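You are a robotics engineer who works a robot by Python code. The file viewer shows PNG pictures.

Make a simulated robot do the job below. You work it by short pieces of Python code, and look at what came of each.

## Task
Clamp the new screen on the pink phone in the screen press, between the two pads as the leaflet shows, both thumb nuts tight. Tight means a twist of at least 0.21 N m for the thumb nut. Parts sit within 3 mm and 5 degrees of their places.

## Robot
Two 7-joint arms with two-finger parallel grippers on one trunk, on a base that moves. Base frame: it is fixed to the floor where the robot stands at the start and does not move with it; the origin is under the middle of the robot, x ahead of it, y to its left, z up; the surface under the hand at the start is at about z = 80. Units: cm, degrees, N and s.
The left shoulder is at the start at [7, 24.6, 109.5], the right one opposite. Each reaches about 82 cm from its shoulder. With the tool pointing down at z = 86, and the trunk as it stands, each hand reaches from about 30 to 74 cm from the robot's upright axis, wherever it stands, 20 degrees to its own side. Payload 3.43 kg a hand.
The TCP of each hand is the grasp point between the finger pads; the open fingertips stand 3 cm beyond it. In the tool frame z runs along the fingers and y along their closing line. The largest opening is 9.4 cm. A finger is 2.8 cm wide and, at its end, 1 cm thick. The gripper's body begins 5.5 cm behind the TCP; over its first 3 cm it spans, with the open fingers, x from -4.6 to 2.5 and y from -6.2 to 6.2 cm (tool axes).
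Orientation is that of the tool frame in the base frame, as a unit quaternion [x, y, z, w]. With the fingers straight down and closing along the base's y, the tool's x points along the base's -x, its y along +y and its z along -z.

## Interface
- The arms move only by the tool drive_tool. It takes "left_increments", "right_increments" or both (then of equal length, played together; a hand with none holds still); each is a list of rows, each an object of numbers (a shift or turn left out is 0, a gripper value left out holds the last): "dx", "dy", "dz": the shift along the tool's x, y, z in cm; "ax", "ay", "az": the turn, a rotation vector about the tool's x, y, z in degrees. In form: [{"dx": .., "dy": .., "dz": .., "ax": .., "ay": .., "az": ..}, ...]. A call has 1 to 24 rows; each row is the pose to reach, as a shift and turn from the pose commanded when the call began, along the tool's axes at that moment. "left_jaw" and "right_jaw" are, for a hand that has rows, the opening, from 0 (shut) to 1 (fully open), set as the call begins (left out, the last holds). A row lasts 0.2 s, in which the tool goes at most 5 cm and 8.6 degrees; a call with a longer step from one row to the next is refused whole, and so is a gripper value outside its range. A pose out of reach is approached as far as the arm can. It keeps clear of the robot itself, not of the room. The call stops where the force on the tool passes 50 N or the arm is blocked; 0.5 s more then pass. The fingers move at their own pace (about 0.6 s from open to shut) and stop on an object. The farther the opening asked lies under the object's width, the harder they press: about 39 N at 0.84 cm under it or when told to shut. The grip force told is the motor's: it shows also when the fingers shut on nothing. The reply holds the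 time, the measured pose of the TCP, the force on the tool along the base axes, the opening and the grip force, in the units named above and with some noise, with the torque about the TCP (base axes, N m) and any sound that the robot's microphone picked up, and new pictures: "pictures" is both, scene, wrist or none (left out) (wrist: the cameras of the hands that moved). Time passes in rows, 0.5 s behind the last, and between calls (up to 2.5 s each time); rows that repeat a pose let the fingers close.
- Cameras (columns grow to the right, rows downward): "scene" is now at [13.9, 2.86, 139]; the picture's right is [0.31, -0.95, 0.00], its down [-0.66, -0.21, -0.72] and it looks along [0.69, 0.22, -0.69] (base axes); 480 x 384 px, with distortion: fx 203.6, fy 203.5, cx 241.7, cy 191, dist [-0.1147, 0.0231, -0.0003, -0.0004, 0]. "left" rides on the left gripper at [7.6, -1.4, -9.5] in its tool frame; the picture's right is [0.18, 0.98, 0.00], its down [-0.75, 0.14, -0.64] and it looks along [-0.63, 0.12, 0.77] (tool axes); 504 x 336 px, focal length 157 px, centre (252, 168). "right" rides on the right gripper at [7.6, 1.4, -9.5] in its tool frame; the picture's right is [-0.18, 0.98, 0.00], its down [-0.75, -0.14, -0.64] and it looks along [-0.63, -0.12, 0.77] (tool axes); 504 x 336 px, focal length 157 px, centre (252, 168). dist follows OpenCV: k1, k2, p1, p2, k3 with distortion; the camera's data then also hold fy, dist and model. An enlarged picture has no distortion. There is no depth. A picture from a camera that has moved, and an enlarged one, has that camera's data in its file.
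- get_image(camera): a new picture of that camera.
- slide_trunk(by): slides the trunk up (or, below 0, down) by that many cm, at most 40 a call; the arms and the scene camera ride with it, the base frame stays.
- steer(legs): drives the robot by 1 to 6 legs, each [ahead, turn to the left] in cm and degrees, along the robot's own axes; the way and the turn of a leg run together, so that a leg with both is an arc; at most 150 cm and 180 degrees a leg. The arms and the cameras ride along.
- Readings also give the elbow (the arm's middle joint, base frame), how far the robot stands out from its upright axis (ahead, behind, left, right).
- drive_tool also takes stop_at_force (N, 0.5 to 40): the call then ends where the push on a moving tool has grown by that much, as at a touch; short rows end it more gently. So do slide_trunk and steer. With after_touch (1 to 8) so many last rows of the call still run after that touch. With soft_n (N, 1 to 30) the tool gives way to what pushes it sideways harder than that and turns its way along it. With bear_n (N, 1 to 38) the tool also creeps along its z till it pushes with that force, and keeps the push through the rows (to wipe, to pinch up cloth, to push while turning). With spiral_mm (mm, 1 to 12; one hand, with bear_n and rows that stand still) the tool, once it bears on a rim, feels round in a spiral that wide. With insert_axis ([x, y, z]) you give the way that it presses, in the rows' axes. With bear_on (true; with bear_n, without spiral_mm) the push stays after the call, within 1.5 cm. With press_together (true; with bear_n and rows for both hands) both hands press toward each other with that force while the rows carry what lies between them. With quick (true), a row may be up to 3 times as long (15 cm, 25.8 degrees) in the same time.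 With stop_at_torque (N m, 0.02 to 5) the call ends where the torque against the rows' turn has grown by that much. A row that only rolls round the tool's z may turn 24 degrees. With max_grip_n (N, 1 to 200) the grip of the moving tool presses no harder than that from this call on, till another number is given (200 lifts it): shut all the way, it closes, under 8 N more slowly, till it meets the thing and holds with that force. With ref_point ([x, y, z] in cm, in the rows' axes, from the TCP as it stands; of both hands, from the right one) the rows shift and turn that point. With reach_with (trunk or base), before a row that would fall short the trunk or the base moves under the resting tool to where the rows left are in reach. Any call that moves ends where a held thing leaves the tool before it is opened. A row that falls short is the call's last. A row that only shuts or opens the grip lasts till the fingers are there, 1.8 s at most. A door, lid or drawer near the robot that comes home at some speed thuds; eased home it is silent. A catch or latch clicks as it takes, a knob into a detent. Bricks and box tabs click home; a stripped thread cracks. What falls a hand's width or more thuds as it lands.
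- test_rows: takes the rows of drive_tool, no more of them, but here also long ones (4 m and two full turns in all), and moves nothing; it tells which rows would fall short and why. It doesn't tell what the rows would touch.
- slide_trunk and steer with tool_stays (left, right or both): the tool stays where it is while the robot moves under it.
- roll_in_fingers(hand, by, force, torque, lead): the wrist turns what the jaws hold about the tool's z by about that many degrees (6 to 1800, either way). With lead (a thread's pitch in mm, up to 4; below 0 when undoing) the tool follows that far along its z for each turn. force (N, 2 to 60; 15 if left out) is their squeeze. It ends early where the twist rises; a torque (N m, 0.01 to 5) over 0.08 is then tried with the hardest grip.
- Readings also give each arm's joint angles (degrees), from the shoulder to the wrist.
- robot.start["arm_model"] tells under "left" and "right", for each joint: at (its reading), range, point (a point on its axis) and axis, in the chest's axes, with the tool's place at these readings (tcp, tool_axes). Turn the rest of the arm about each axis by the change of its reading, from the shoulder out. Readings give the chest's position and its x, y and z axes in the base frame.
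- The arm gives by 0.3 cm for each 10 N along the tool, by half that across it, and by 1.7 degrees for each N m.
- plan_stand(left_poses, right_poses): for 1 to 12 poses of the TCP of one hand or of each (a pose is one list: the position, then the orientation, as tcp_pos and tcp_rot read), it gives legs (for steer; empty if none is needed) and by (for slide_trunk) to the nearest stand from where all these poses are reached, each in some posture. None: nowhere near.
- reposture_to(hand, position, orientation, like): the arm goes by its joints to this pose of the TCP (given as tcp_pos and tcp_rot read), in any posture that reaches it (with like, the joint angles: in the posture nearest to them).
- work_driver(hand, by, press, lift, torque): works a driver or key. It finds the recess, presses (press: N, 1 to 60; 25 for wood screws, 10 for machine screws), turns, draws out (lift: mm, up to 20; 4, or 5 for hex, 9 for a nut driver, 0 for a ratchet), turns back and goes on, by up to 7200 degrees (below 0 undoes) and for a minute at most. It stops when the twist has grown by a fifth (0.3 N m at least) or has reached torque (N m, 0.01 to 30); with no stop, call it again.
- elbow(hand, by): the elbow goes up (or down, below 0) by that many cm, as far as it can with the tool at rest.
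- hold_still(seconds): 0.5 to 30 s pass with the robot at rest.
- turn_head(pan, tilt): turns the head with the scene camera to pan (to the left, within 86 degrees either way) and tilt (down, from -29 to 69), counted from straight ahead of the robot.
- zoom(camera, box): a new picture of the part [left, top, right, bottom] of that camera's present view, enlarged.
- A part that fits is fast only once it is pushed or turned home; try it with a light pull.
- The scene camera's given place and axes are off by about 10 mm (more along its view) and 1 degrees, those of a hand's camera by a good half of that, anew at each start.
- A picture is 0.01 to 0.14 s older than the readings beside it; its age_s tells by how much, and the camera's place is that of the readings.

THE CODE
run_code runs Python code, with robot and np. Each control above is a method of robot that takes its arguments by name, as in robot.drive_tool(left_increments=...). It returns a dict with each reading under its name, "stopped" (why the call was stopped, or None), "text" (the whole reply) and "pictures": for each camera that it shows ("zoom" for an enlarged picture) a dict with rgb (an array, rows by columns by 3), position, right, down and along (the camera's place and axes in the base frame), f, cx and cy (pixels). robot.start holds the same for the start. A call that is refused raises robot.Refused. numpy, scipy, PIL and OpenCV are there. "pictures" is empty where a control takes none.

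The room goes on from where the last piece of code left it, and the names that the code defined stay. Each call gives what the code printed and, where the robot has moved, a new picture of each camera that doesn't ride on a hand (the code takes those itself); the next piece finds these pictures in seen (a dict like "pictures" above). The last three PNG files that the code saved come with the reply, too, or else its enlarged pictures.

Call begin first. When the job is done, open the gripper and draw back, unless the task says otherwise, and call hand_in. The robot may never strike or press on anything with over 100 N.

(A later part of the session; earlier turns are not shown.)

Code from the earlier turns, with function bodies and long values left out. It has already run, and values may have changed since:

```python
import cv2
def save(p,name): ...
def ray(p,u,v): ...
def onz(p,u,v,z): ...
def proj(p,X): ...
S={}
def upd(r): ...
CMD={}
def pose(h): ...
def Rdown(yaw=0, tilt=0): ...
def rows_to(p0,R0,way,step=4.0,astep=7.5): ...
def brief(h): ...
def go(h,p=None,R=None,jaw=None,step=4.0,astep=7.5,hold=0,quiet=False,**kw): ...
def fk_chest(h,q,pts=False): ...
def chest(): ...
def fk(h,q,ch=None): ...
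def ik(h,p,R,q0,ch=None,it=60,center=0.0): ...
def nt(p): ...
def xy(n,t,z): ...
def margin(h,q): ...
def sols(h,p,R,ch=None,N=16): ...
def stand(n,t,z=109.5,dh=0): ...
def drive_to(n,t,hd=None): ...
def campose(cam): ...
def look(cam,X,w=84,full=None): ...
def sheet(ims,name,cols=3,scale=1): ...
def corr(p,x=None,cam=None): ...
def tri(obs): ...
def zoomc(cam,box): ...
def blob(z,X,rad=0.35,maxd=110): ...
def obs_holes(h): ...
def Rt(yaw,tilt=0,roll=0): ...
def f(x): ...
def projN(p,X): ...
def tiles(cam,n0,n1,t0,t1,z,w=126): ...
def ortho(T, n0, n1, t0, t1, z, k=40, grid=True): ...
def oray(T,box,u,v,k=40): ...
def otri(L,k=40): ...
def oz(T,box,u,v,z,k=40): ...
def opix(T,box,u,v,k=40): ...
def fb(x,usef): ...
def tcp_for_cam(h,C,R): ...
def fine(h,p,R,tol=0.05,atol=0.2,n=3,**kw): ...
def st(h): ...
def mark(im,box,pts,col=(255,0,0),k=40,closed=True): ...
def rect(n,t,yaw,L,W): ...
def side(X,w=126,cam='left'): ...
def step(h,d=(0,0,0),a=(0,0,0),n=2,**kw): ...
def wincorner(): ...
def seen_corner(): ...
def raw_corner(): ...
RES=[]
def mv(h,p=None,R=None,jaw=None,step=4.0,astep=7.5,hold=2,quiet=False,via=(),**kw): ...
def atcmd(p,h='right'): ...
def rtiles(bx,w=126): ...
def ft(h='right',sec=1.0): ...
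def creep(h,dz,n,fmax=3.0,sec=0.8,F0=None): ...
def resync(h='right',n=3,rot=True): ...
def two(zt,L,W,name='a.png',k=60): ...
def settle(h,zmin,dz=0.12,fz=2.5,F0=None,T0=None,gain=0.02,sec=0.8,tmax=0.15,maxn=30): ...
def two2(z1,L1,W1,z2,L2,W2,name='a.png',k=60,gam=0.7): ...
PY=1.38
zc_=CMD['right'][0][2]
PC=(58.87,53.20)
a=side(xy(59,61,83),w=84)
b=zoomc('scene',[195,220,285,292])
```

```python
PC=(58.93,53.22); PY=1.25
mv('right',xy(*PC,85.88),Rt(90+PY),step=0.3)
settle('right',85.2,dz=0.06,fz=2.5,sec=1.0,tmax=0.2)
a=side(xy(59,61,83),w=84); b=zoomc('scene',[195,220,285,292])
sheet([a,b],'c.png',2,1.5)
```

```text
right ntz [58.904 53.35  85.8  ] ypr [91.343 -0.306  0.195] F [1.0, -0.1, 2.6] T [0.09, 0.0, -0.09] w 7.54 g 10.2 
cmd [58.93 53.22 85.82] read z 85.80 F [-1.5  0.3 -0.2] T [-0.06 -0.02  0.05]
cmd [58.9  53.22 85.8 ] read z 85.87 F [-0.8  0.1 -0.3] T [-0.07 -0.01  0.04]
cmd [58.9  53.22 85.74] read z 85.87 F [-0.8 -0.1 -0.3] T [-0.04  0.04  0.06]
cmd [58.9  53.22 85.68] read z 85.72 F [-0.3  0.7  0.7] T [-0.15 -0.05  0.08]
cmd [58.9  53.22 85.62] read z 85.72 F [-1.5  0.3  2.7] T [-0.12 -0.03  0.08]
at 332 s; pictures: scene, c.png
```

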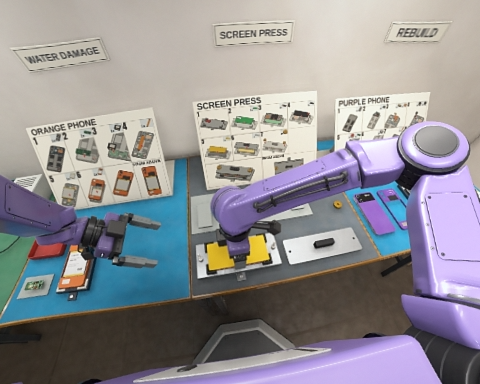

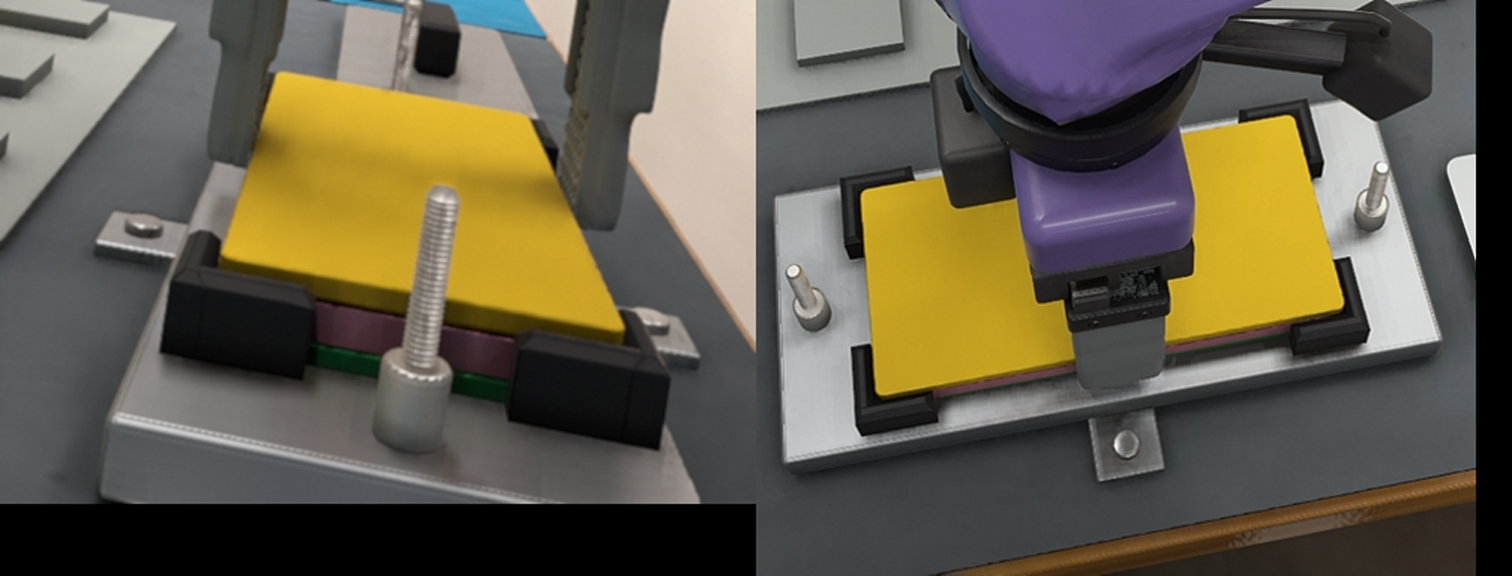

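```python
print(ft(sec=2))
mv('right',jaw=0.92,hold=4)
RES.clear()
mv('right',xy(*PC,87.5),step=1)
mv('right',xy(59,51,90.5),step=2)
BPz=(52,66,40,67,83.1); TY=tiles('right',*BPz,w=84); im=ortho(TY,*BPz,k=55); im=(255*(im/255.)**0.7).astype(np.uint8); save(im,'a.png')
a=side(xy(59,61,83),w=84); b=zoomc('scene',[195,220,285,292])
sheet([a,b],'c.png',2,1.5); print(RES)
```

```text
(array([0.126, 0.338, 3.9  ]), array([-0.066, -0.067, -0.03 ]))
right ntz [58.9   53.236 85.65 ] ypr [91.432 -0.072  0.089] F [0.0, 0.2, 0.2] T [-0.03, 0.04, -0.02] w 8.66 g 0.0 
right ntz [59.017 53.13  87.44 ] ypr [91.504 -0.072  0.089] F [-0.1, 0.6, 0.1] T [-0.02, -0.02, 0.02] w 8.66 g 0.1 
right ntz [59.128 50.948 90.44 ] ypr [91.504 -0.234  0.105] F [0.2, -0.4, 0.1] T [0.03, -0.01, -0.01] w 8.66 g 0.0 
[('right', array([ 0.087, -0.09 , -0.06 ]), array([0.089, 0.072, 0.255])), ('right', array([ 0.128, -0.052, -0.06 ]), array([0.25 , 0.055, 0.255]))]
at 338 s; pictures: scene, a.png, c.png
```

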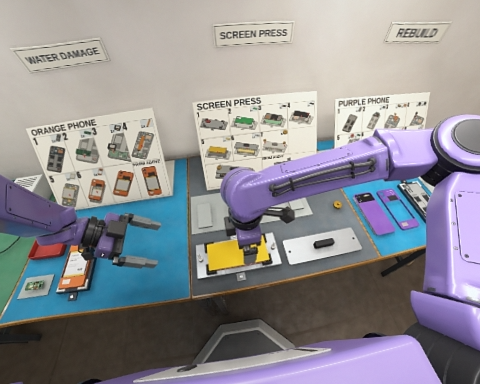

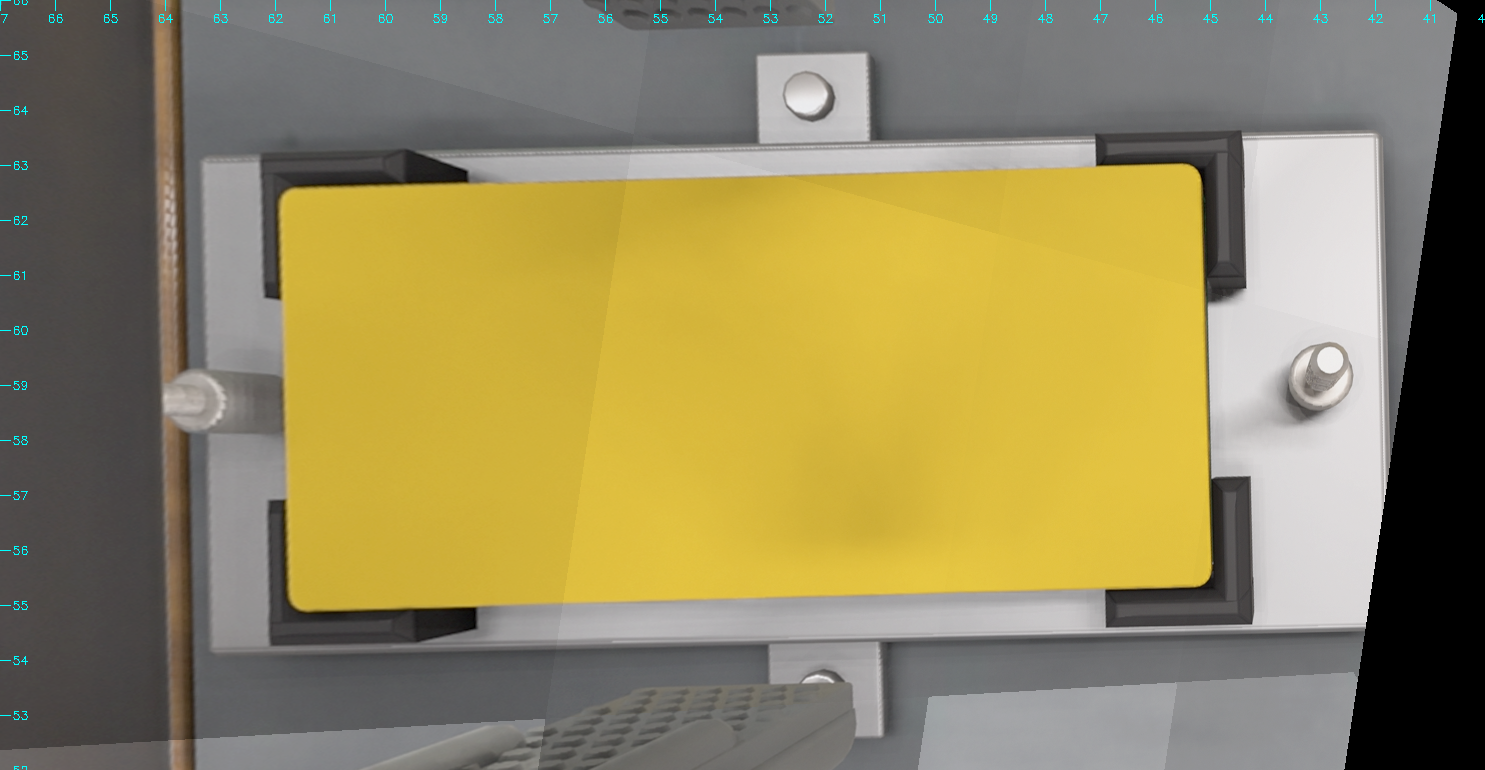

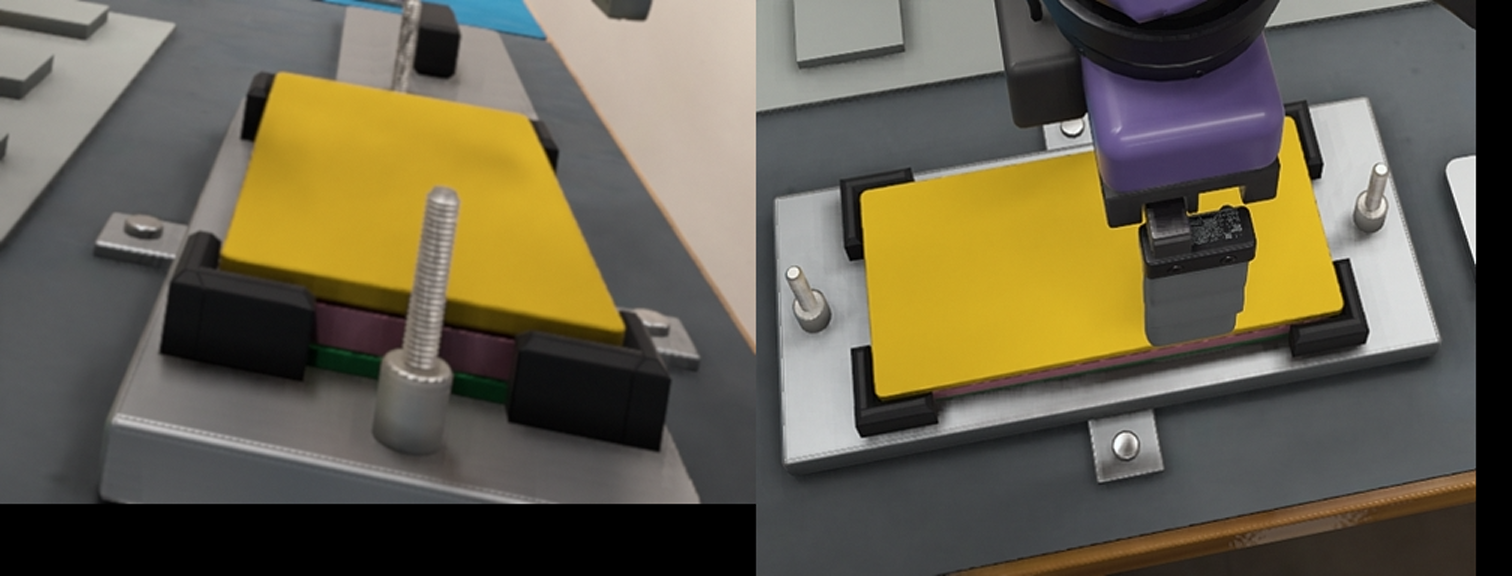

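```python
mv('right',xy(58.5,48,92),quiet=True,hold=0)
RES.clear()
mv('right',xy(57.8,26,92),Rt(90.95),jaw=0.45,quiet=True,hold=1)
mv('right',xy(57.8,26,89),step=1.5,quiet=True)
mv('right',xy(57.8,26,87.5),step=1.5)
print(RES); resync()
mv('right',xy(57.8,26,86.3),Rt(90.95),step=1.5)
bx=(52,64,15,36,80.8); T=rtiles(bx,w=100); im=ortho(T,*bx,k=60); im=(255*(im/255.)**0.7).astype(np.uint8); mark(im,bx,rect(57.75,27.8,90.95,21,7.7),k=60); save(im,'a.png')
```

```text
right ntz [57.814 26.071 87.31 ] ypr [90.86   0.107  0.233] F [0.2, -0.4, -0.1] T [0.0, -0.01, -0.03] w 4.48 g 0.1 
[('right', array([ 0.286,  0.093, -0.07 ]), array([-0.072,  0.089, -0.09 ])), ('right', array([-0.032,  0.224, -0.2  ]), array([0.035, 0.322, 0.071])), ('right', array([ 0.014,  0.071, -0.19 ]), array([-0.055,  0.25 , -0.09 ]))]
resync [ 0.089  0.129 -0.153] [-0.031  0.221 -0.037]
right ntz [57.819 25.918 86.4  ] ypr [90.86   0.089  0.072] F [0.4, 1.2, 0.7] T [0.02, 0.02, 0.0] w 4.29 g 0.1
at 344 s; pictures: scene, a.png
```

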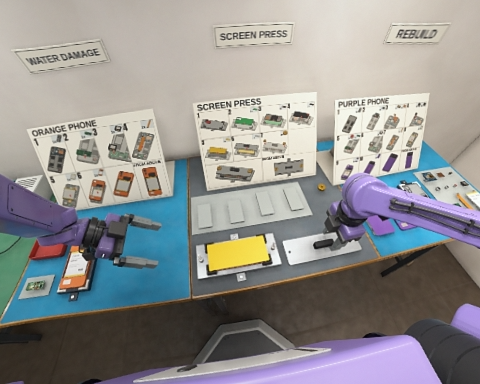

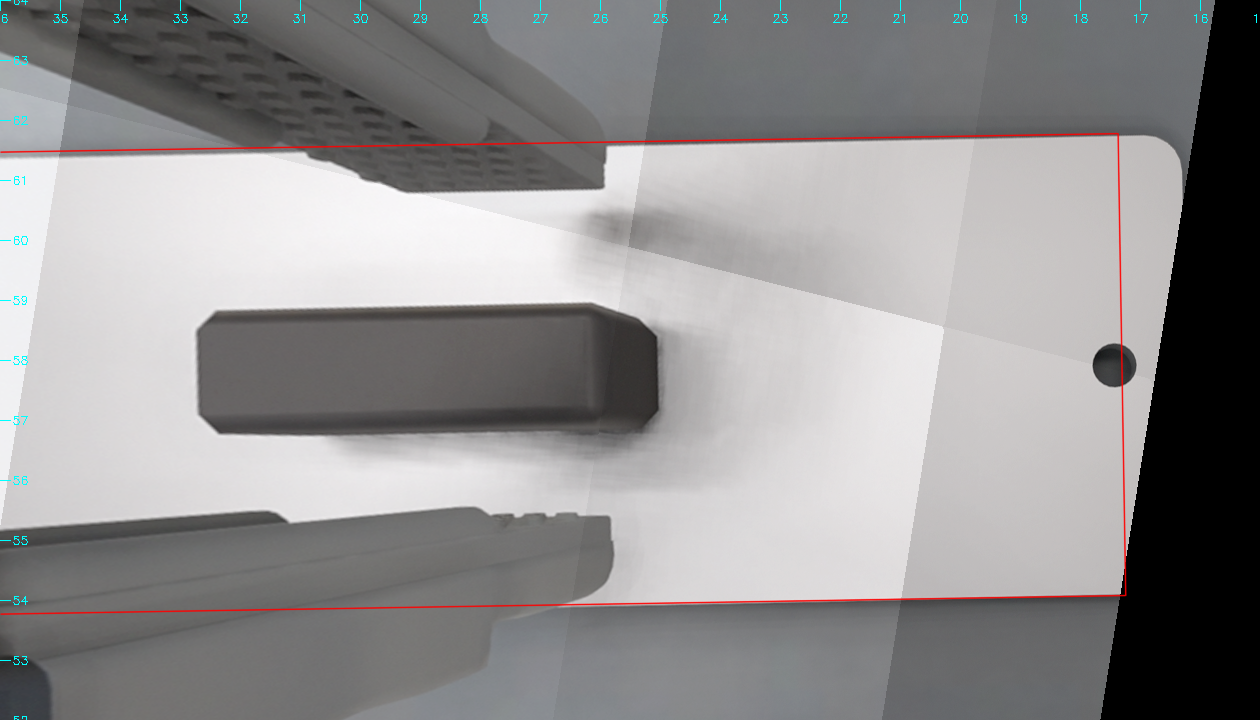

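```python
mv('right',xy(57.78,26.15,84.1),Rt(90.95),step=0.4,stop_at_force=4)
mv('right',jaw=0.0,hold=8,max_grip_n=40)
bx=(52,64,15,36,80.8); TG0=rtiles(bx,w=100); cmd0=CMD['right']
mv('right',xy(57.78,26.15,86.1),step=0.5); print(ft())
bx=(52,64,15,36,82.8); TG1=rtiles(bx,w=100)
i0=ortho(TG0,52,64,15,36,80.8,k=50); i1=ortho(TG1,*bx,k=50)
for im in(i0,i1): mark(im,bx,rect(57.75,27.93,90.95,21,7.7),k=50)
sheet([i0,i1],'a.png',1)
sheet([zoomc('scene',[275,205,375,285])],'b.png',1,1.5)
```

```text
right ntz [57.83  26.003 84.17 ] ypr [90.86   0.089  0.072] F [0.4, 0.7, 0.4] T [-0.02, 0.02, 0.02] w 4.29 g 0.0 
right ntz [57.818 26.01  84.15 ] ypr [90.86   0.089  0.072] F [-1.1, 0.5, -1.3] T [-0.05, 0.07, 0.02] w 1.75 g 38.9 
right ntz [57.872 26.177 86.15 ] ypr [90.86   0.089  0.072] F [-0.8, 0.6, -3.4] T [-0.06, 0.04, -0.02] w 1.75 g 39.5 
(array([ 0.069, -0.292, -3.8  ]), array([-0.051, -0.002, -0.01 ]))
at 350 s; pictures: scene, a.png, b.png
```

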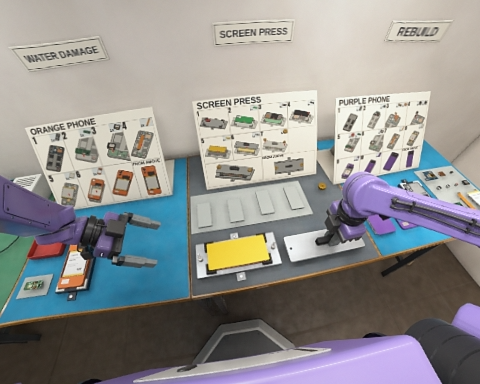

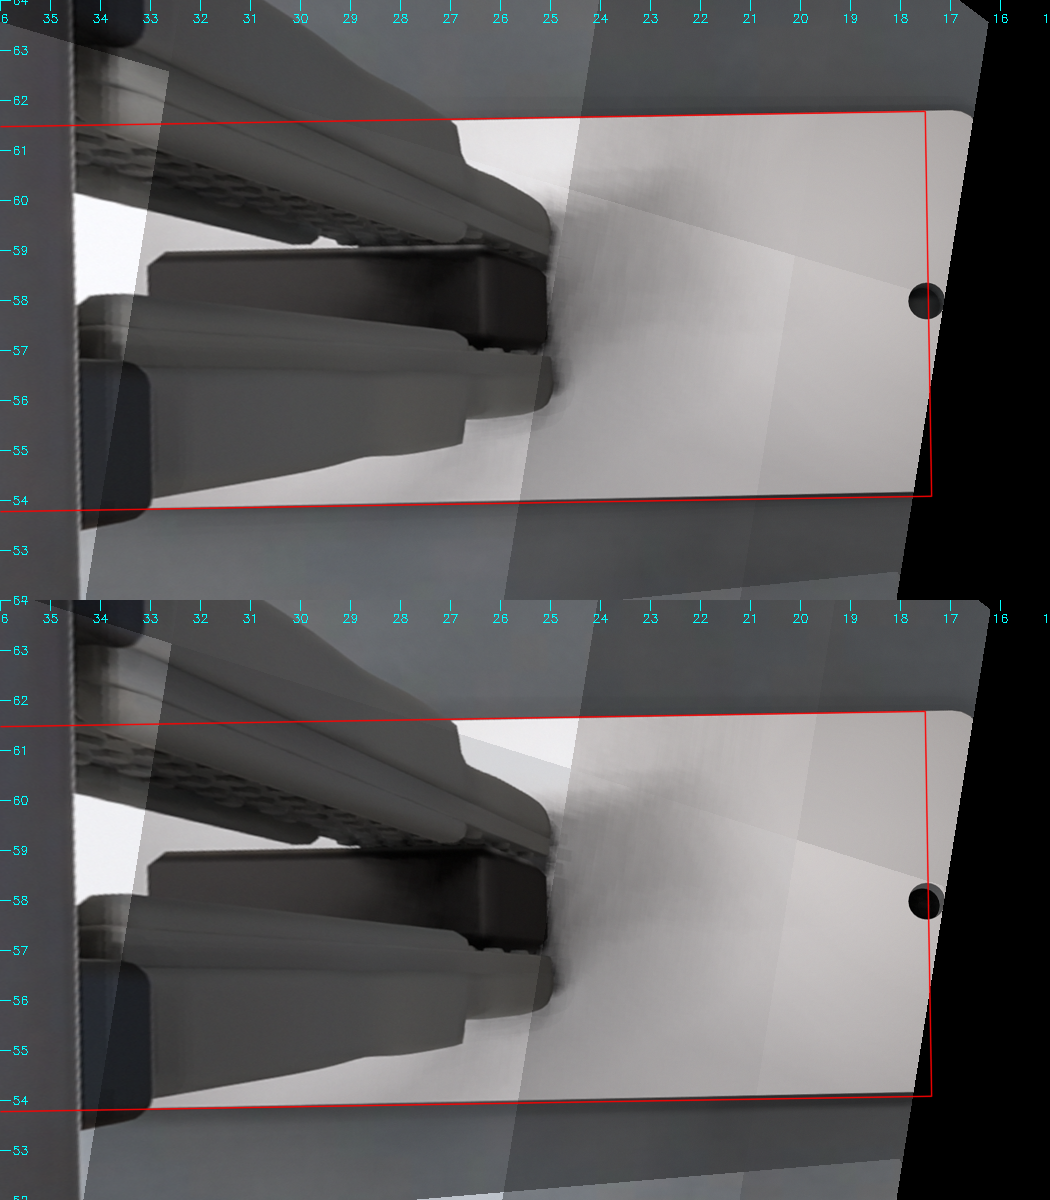

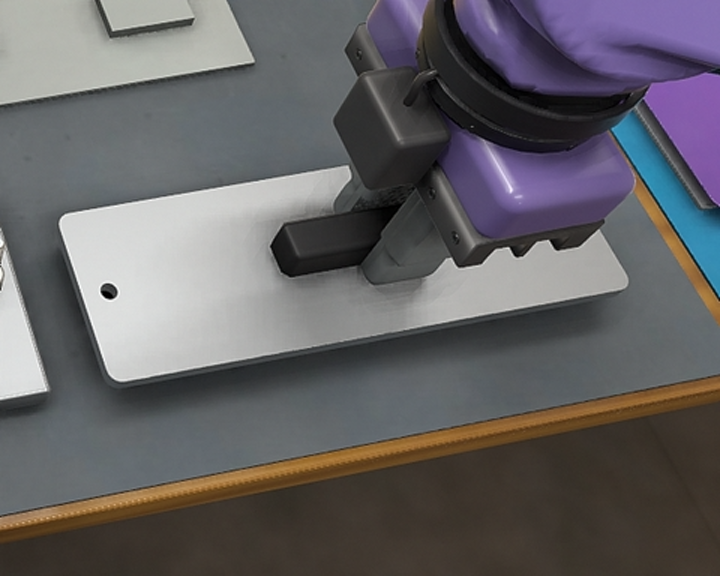

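```python
mv('right',xy(57.78,26.15,92.5),step=1.5,quiet=True,hold=0)
RES.clear(); PP=np.array([58.97,51.58]); PYP=91.15
mv('right',xy(*PP,92.5),Rt(PYP),step=2)
mv('right',xy(*PP,91.5),step=0.5)
print(RES); resync(n=2,rot=False)
mv('right',xy(*PP,90.8),step=0.3)
def holeview(name='a.png'):
    p,R=CMD['right']; Hh=p+(R*Rt(90.95).inv()).apply(xy(0.2,-8.68,-3.3))
    full=atcmd(dict(campose('right'),cam='right')); z=atcmd(look('right',Hh,w=60,full=corr(full)))
    h=nt(Hh); bx=(h[0]-1,h[0]+1,h[1]-1,h[1]+1,h[2]); im=ortho([z],*bx,k=250,grid=False); im=(255*(im/255.)**0.6).astype(np.uint8)
    c=nt(corr(z)['position']); print('hole',h,'cam',c)
    for zz,col in((h[2],(255,0,0)),(h[2]-0.8,(0,0,255)),(86.05,(0,255,0))):
        q=c+(np.array([h[0],h[1],zz])-c)*(h[2]-c[2])/(zz-c[2]); r_=(0.36 if zz!=86.05 else 0.2)*(h[2]-c[2])/(zz-c[2])
        cv2.circle(im,(int((bx[3]-q[1])*250),int((bx[1]-q[0])*250)),int(r_*250),col,1,cv2.LINE_AA)
    return im
a=holeview(); b=side(xy(58.8,63.8,86),w=50); sheet([a,cv2.resize(b,None,fx=1.5,fy=1.5)],'a.png',2)
a=side(xy(59,61,85),w=110); b=zoomc('scene',[190,210,290,290]); sheet([a,b],'c.png',2,1.5)
```

```text
right ntz [59.016 51.425 92.69 ] ypr [91.02  -0.394  0.124] F [-0.4, 0.8, -3.6] T [-0.07, 0.0, -0.03] w 1.75 g 39.1 
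right ntz [58.894 51.376 91.72 ] ypr [91.021 -0.233  0.106] F [0.5, -0.9, -3.8] T [-0.06, 0.0, -0.01] w 1.75 g 39.2 
[('right', array([ 0.046, -0.155,  0.19 ]), array([ 0.411,  0.038, -0.129])), ('right', array([-0.076, -0.204,  0.22 ]), array([ 0.25 ,  0.055, -0.129]))]
resync [-0.015 -0.179  0.205] [ 0.331  0.047 -0.129]
right ntz [58.982 51.705 90.82 ] ypr [91.021 -0.233  0.106] F [0.4, 0.5, -4.5] T [-0.05, 0.02, -0.01] w 1.75 g 38.8 
hole [59.2   42.901 87.5  ] cam [ 57.689  44.352 100.578]
at 357 s; pictures: scene, a.png, c.png
```

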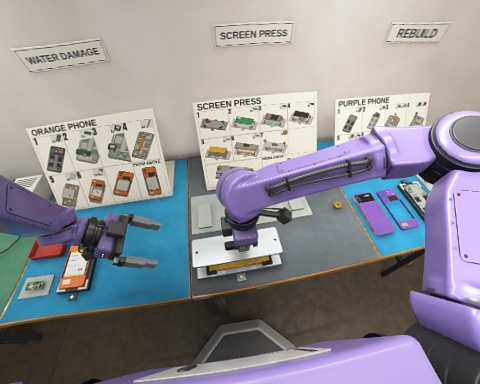

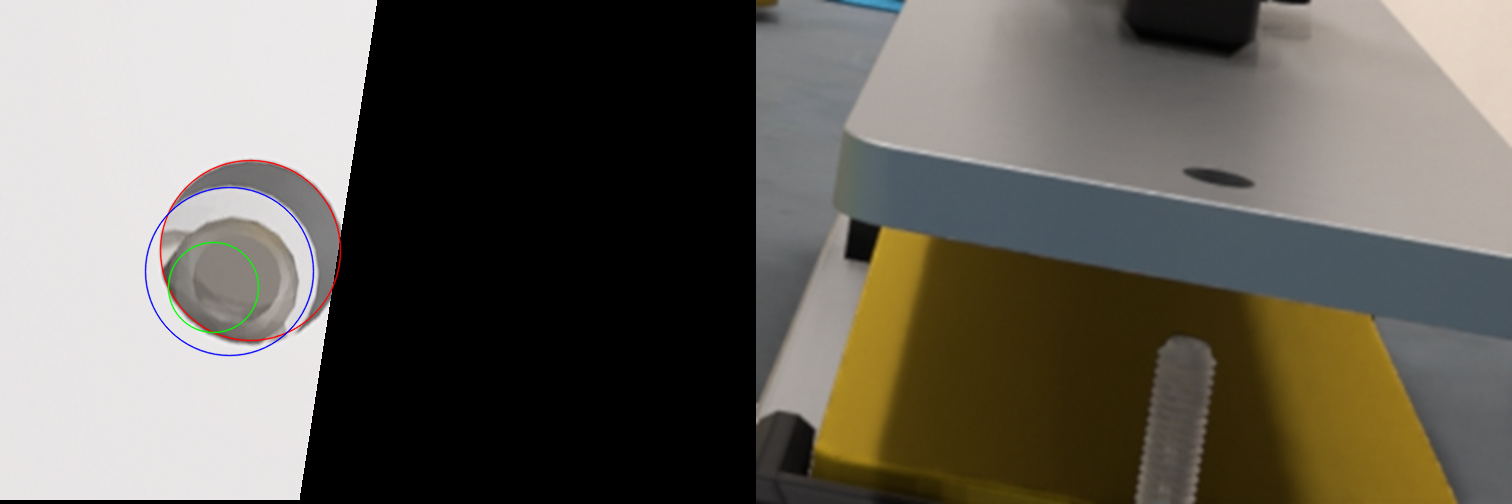

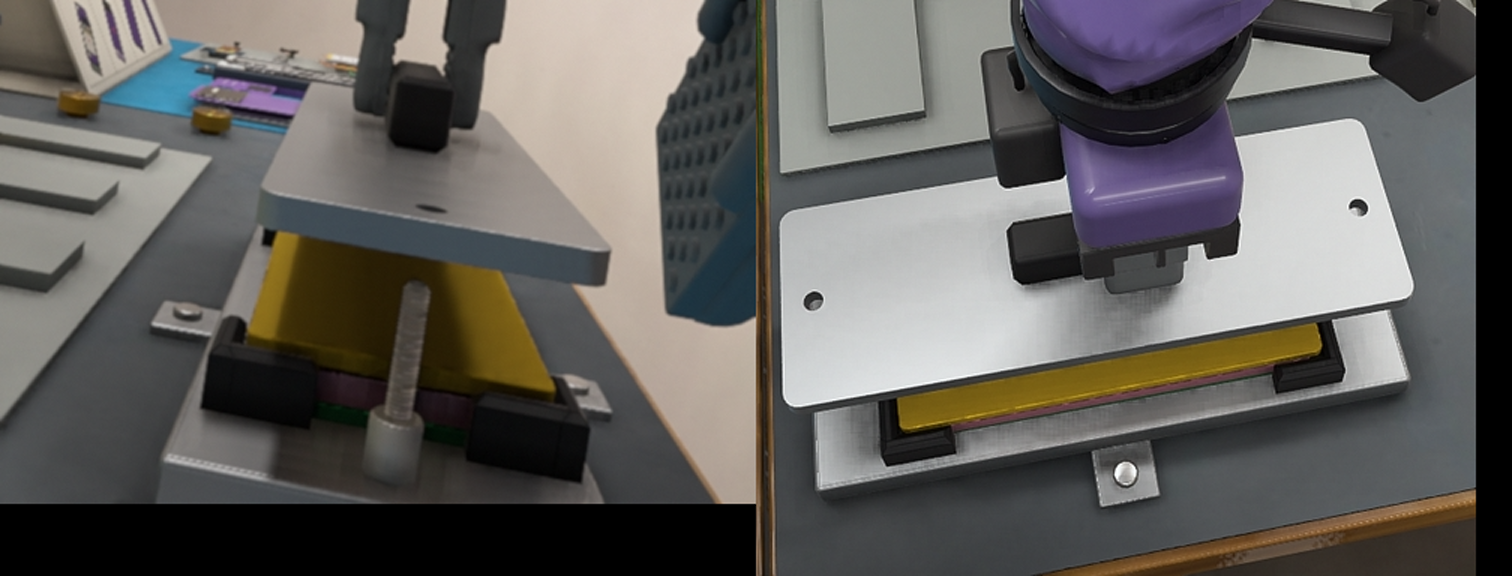

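```python
PP=PP+[0.07,-0.10]; PYP-=0.2
mv('right',xy(*PP,90.35),Rt(PYP),step=0.2)
a=holeview(); b=side(xy(58.8,63.8,86),w=50); sheet([a,cv2.resize(b,None,fx=1.5,fy=1.5)],'a.png',2)
```

```text
right ntz [58.921 51.526 90.32 ] ypr [91.021 -0.233  0.106] F [-0.2, -0.8, -4.0] T [-0.09, 0.03, 0.0] w 1.75 g 38.9 
hole [59.24 42.8  87.05] cam [ 57.733  44.257 100.128]
at 358 s; pictures: scene, a.png
```

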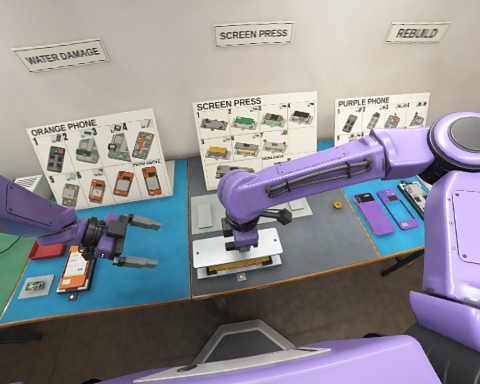

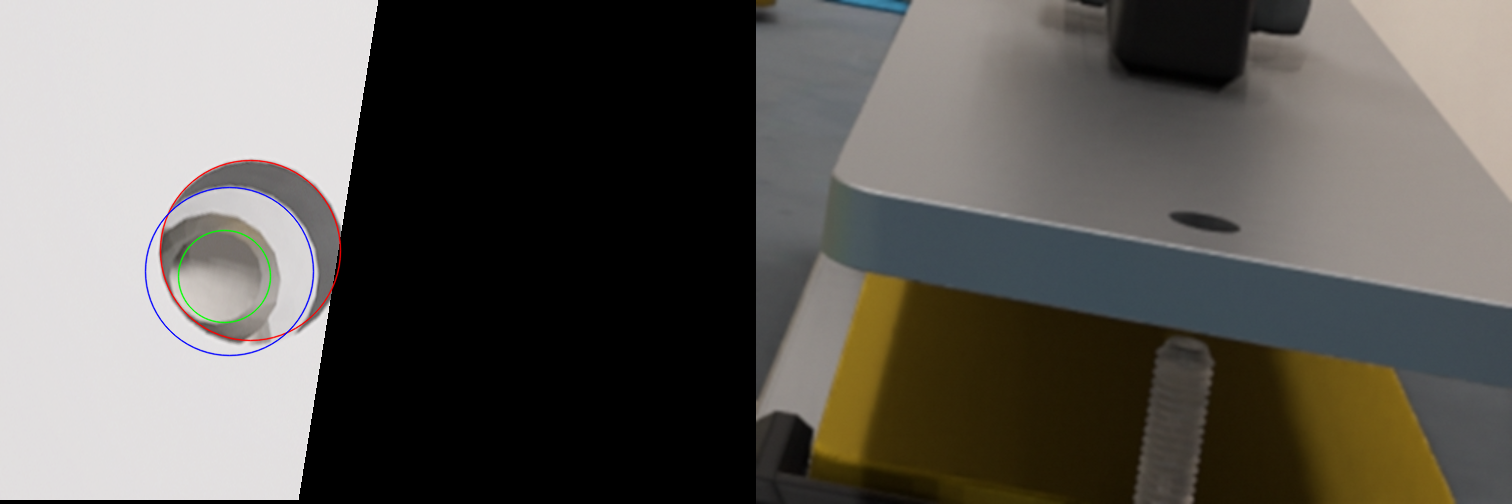

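```python
PP=PP+[0.01,0.02]
mv('right',xy(*PP,90.3),step=0.2,quiet=True)
F0p,T0p=ft(sec=3); print(F0p,T0p)
settle('right',89.0,dz=0.12,fz=3,F0=F0p,T0=T0p,tmax=0.2)
a=holeview(); b=side(xy(58.8,63.8,86),w=50); sheet([a,cv2.resize(b,None,fx=1.5,fy=1.5)],'a.png',2)
```

```text
[-0.819  0.424 -4.1  ] [-0.066 -0.026  0.01 ]
cmd [59.05 51.5  90.18] read z 90.18 F [ 0.8 -0.1  0.3] T [-0.01  0.02  0.01]
cmd [59.05 51.5  90.06] read z 89.97 F [ 0.9 -0.2  0.3] T [-0.04  0.   -0.01]
cmd [59.05 51.5  89.94] read z 89.95 F [ 1.2 -0.6  0.3] T [ 0.01  0.03 -0.02]
cmd [59.07 51.5  89.82] read z 89.80 F [0.5 0.  0.1] T [-0.    0.01 -0.03]
cmd [59.07 51.5  89.7 ] read z 89.53 F [ 1.  -0.8  0.5] T [ 0.01  0.01 -0.01]
cmd [59.09 51.5  89.58] read z 89.38 F [ 0.8 -0.2  0.2] T [ 0.    0.04 -0.02]
cmd [59.09 51.5  89.46] read z 89.24 F [ 0.2 -0.3 -0.1] T [0.01 0.01 0.07]
cmd [59.09 51.5  89.34] read z 89.24 F [-0.3 -0.8 -0.2] T [-0.01  0.1   0.06]
cmd [59.09 51.5  89.22] read z 89.12 F [0.3 0.1 0.6] T [-0.01  0.04  0.05]
cmd [59.09 51.5  89.1 ] read z 88.93 F [ 0.9  0.2 -0.2] T [ 0.    0.03 -0.02]
zmin
hole [59.293 42.82  85.8  ] cam [57.787 44.277 98.878]
at 375 s; pictures: scene, a.png
```

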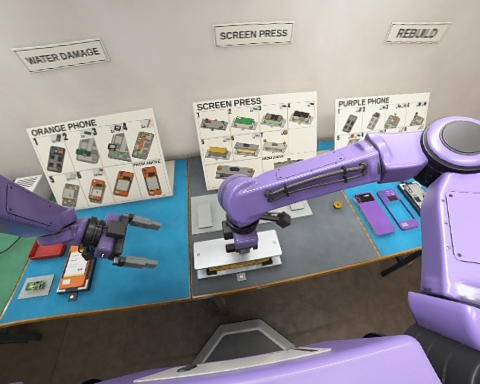

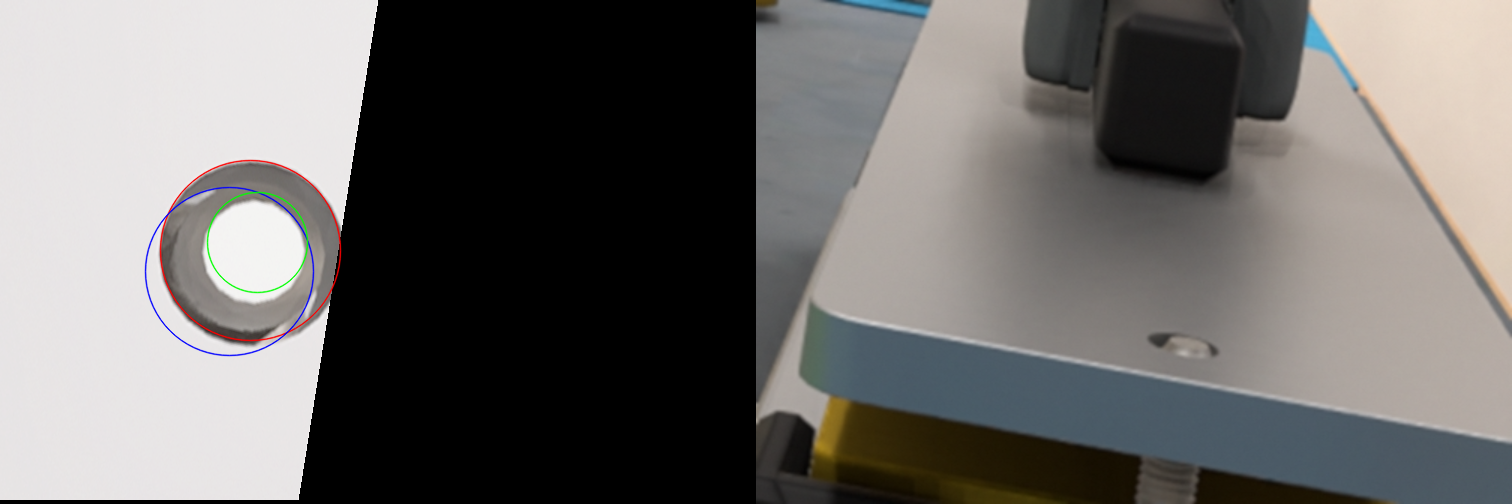

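```python
p=nt(CMD['right'][0]); mv('right',xy(p[0]-0.03,p[1],p[2]-0.1),step=0.2,quiet=True)
settle('right',86.7,dz=0.14,fz=3.5,F0=np.array([-0.1,0.2,-3.9]),T0=T0p,tmax=0.3)
a=side(xy(59,61,84),w=84); b=zoomc('scene',[190,210,290,290]); sheet([a,b],'c.png',2,1.5)
```

```text
cmd [59.06 51.5  88.86] read z 88.81 F [ 0.1  0.4 -0.8] T [-0.01  0.04  0.06]
cmd [59.06 51.5  88.72] read z 88.60 F [-0.6 -0.2  0.5] T [0.01 0.01 0.  ]
cmd [59.06 51.5  88.58] read z 88.60 F [ 0.2  0.6 -0.3] T [0.02 0.03 0.01]
cmd [59.06 51.5  88.44] read z 88.33 F [-0.5 -0.  -0.6] T [-0.05  0.02 -0.03]
cmd [59.06 51.5  88.3 ] read z 88.23 F [-0.4  0.7 -0.1] T [-0.02  0.07 -0.03]
cmd [59.06 51.5  88.16] read z 88.14 F [-0.  -0.5 -0.6] T [0.   0.03 0.03]
cmd [59.06 51.5  88.02] read z 88.00 F [ 0.   0.1 -0.3] T [-0.01  0.03  0.  ]
cmd [59.06 51.5  87.88] read z 87.85 F [-0.1 -0.1 -0.4] T [0.02 0.07 0.  ]
cmd [59.06 51.5  87.74] read z 87.63 F [-0.4  0.4 -0.7] T [0.02 0.05 0.03]
cmd [59.06 51.5  87.6 ] read z 87.55 F [0.5 0.4 0. ] T [ 0.01  0.   -0.02]
cmd [59.06 51.5  87.46] read z 87.39 F [-0.1 -0.2 -0.6] T [0.01 0.02 0.  ]
cmd [59.06 51.5  87.32] read z 87.37 F [0.  0.9 4.4] T [-0.07 -0.01 -0.03]
at 392 s; pictures: scene, c.png
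```

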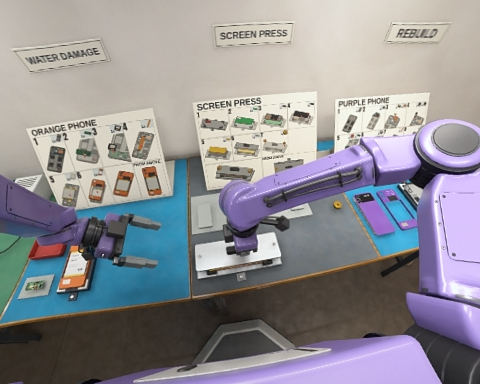

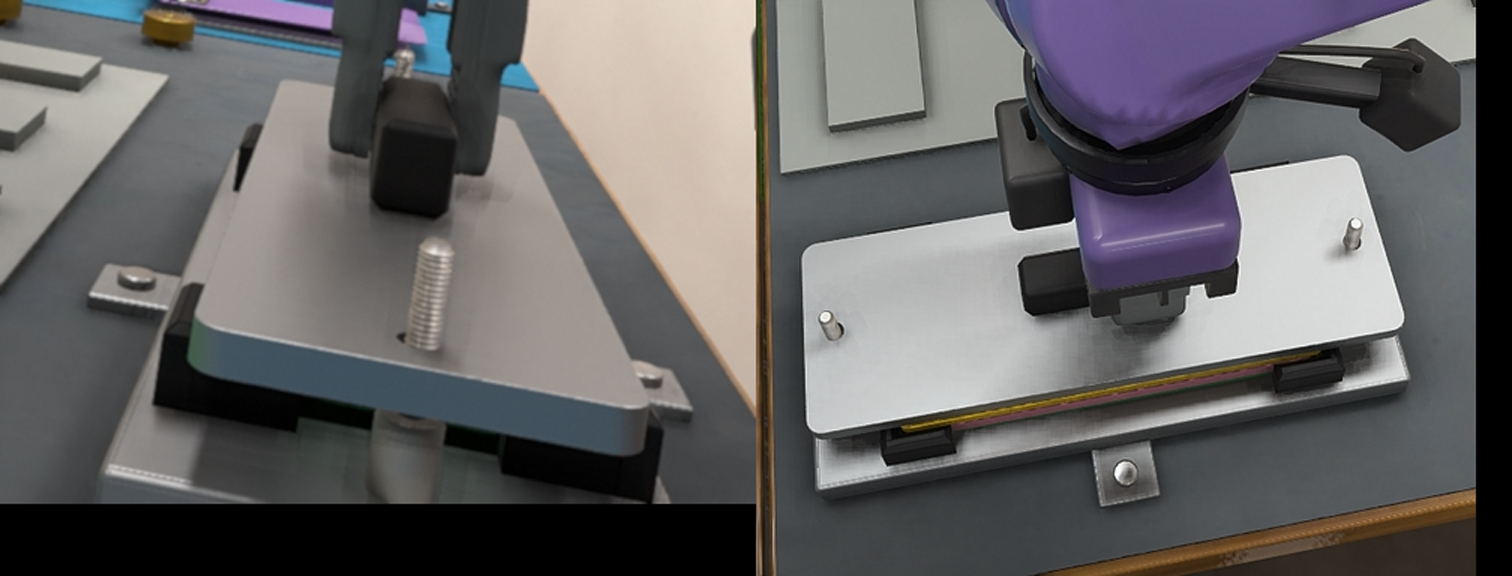

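```python
mv('right',jaw=0.45,hold=4)
p=nt(CMD['right'][0]); RES.clear()
mv('right',xy(p[0],p[1],92),step=1.5)
STUD={'R':xy(59.25,42.85,86.05),'L':xy(58.78,63.83,86.05)}
a=look('right',STUD['R'],w=60)
b=side(xy(58.8,63.8,85),w=42)
mv('right',xy(69,22,93),Rt(0),jaw=0.55,quiet=True)
mv('right',xy(70.5,17,89),Rt(0),quiet=True)
mv('right',xy(70.5,17,87),Rt(0)); print(RES); resync(n=2)
mv('right',xy(70.5,17,85.5),Rt(0))
bx=(67.5,73.5,13,21,81.25); T=rtiles(bx,w=84); im=ortho(T,*bx,k=110); im=(255*(im/255.)**0.7).astype(np.uint8); save(im,'b.png')
c=side(xy(70.5,17,81),w=42)
sheet([a,b,c],'a.png',3)
```

```text
right ntz [58.991 51.491 87.24 ] ypr [90.86  -0.072  0.089] F [0.2, -0.1, 0.2] T [-0.02, 0.0, 0.01] w 4.26 g 0.0 
right ntz [59.004 51.566 91.86 ] ypr [90.86  -0.072  0.089] F [-0.1, 0.1, 0.5] T [0.0, 0.01, -0.04] w 4.26 g 0.1 
right ntz [70.739 17.167 86.87 ] ypr [ 0.102 -0.075  0.355] F [0.6, -0.5, -0.2] T [0.03, 0.05, 0.0] w 5.18 g 0.1 
[('right', array([-0.059,  0.066, -0.14 ]), array([ 0.089,  0.072, -0.09 ])), ('right', array([ 0.113,  0.127, -0.27 ]), array([ 0.455, -0.053,  0.229])), ('right', array([0.096, 0.339, 0.03 ]), array([ 0.328, -0.153,  0.229])), ('right', array([ 0.239,  0.167, -0.13 ]), array([ 0.328, -0.153,  0.102]))]
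resync [ 0.167  0.253 -0.05 ] [ 0.328 -0.153  0.165]
right ntz [70.371 17.029 85.43 ] ypr [-0.24   0.074 -0.355] F [-0.8, -0.5, -0.8] T [0.02, 0.0, 0.0] w 5.18 g 0.0
at 400 s; pictures: scene, b.png, a.png
```

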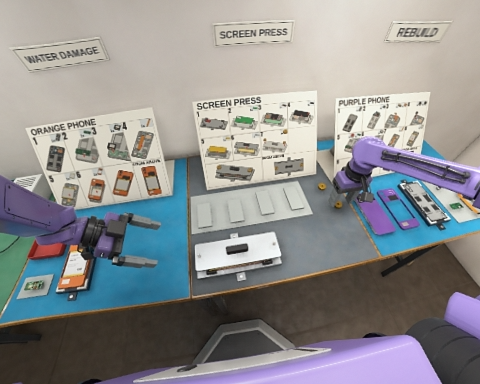

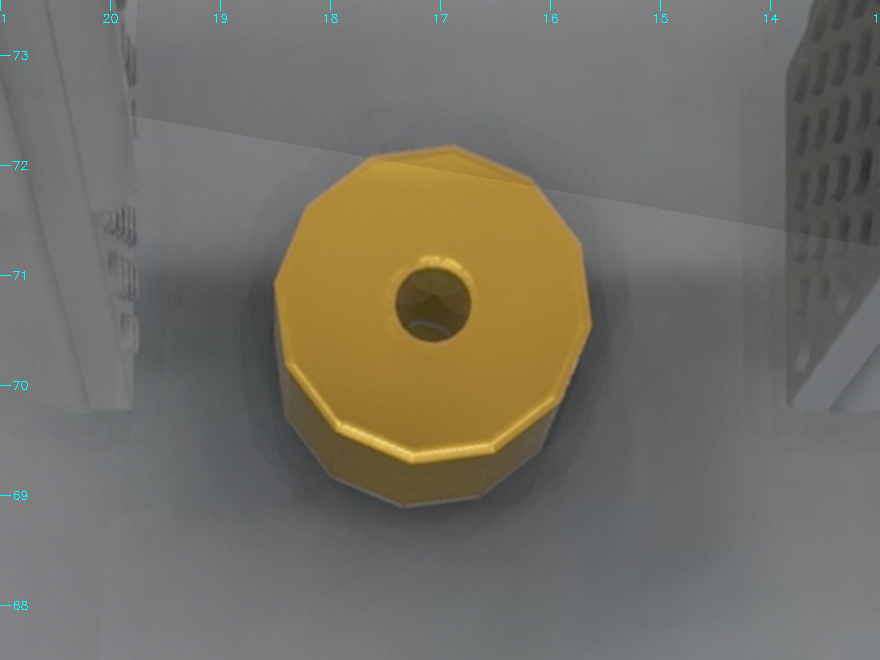

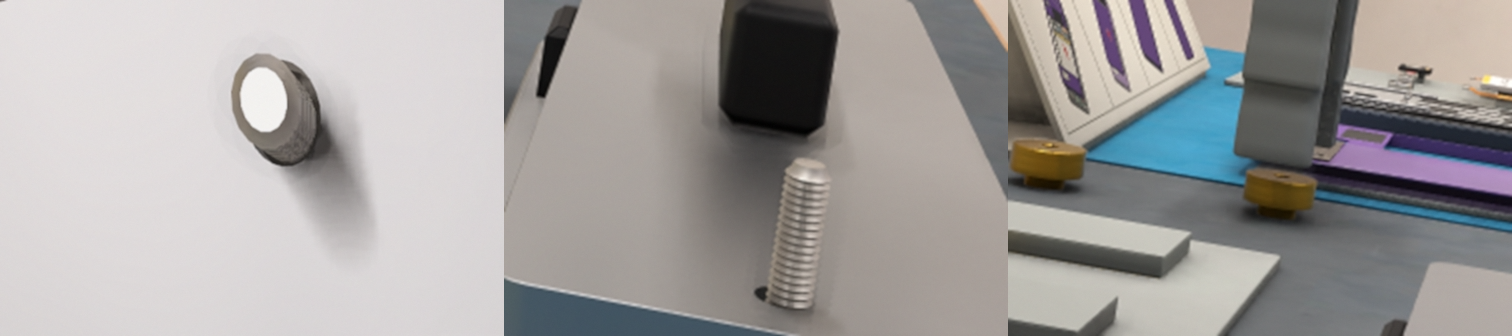

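```python
def nutview(c,z,k=110,w=84,r=2.5):
    bx=(c[0]-r,c[0]+r,c[1]-r,c[1]+r,z); full=atcmd(dict(campose('right'),cam='right'))
    T=[atcmd(look('right',xy(c[0],c[1],z),w=w,full=corr(full)))]; im=ortho(T,*bx,k=k); return T,bx,(255*(im/255.)**0.7).astype(np.uint8)
NV=[]
for yw in (8.2,98.2,53.2):
    mv('right',xy(70.64,17.09,85.3),Rt(yw),hold=3); NV.append(nutview((70.64,17.09),81.45))
sheet([v[2] for v in NV],'a.png',3)
```

```text
right ntz [70.528 17.015 85.2  ] ypr [ 8.156  0.219 -0.239] F [-0.8, -0.5, -0.7] T [0.03, 0.03, 0.01] w 5.18 g 0.1 
right ntz [70.466 16.928 85.21 ] ypr [98.094  0.085  0.077] F [-0.2, -0.3, 0.2] T [0.02, -0.01, 0.01] w 5.18 g 0.0 
right ntz [70.495 16.894 85.32 ] ypr [53.186  0.108  0.039] F [0.4, -0.3, 0.9] T [0.03, -0.05, 0.05] w 5.18 g 0.1
at 407 s; pictures: scene, a.png
```

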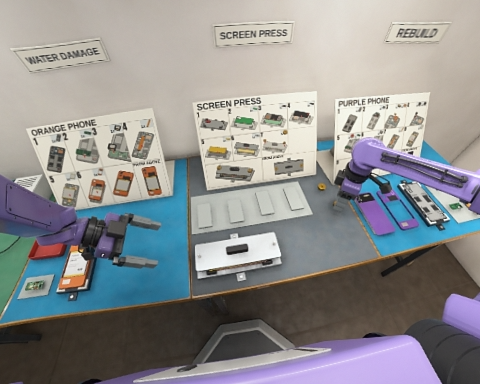

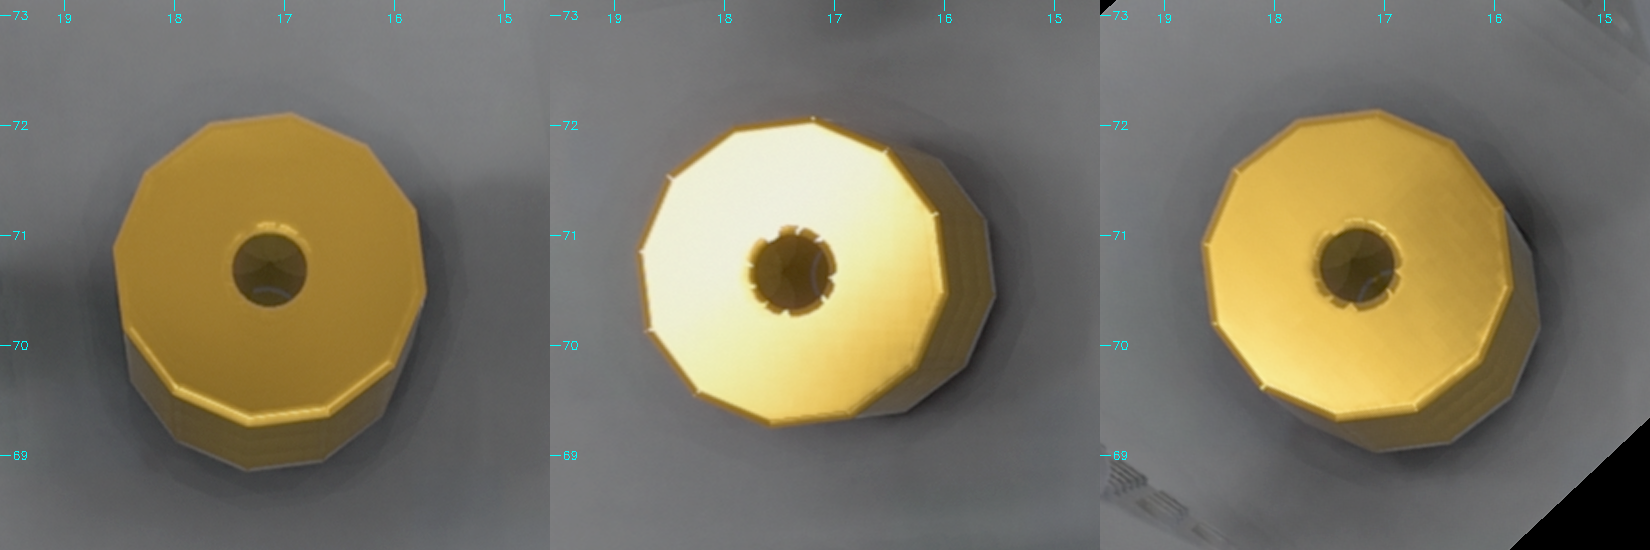

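```python
mv('right',xy(70.55,17.25,85),Rt(8.2),quiet=True,hold=0)
mv('right',xy(70.55,17.25,83.5),Rt(8.2),step=0.4,stop_at_force=4)
v0=nutview((70.55,17.25),81.6)
mv('right',jaw=0.0,hold=8,max_grip_n=25)
v1=nutview((70.55,17.25),81.6)
mv('right',xy(70.55,17.25,87),step=1)
v2=nutview((70.55,17.25),85.1)
sheet([v0[2],v1[2],v2[2]],'a.png',3)
```

```text
right ntz [70.39  17.034 83.47 ] ypr [ 8.271  0.114 -0.005] F [-0.1, -0.7, -0.6] T [-0.01, -0.03, 0.04] w 5.18 g 0.0 
right ntz [70.416 17.009 83.49 ] ypr [ 8.271  0.229 -0.01 ] F [0.0, -0.7, 0.1] T [0.01, 0.04, 0.01] w 2.63 g 22.7 
right ntz [70.309 17.159 86.99 ] ypr [ 8.271  0.229 -0.01 ] F [-0.2, 0.0, 0.0] T [0.0, 0.02, -0.01] w 2.63 g 22.0
at 414 s; pictures: scene, a.png
```

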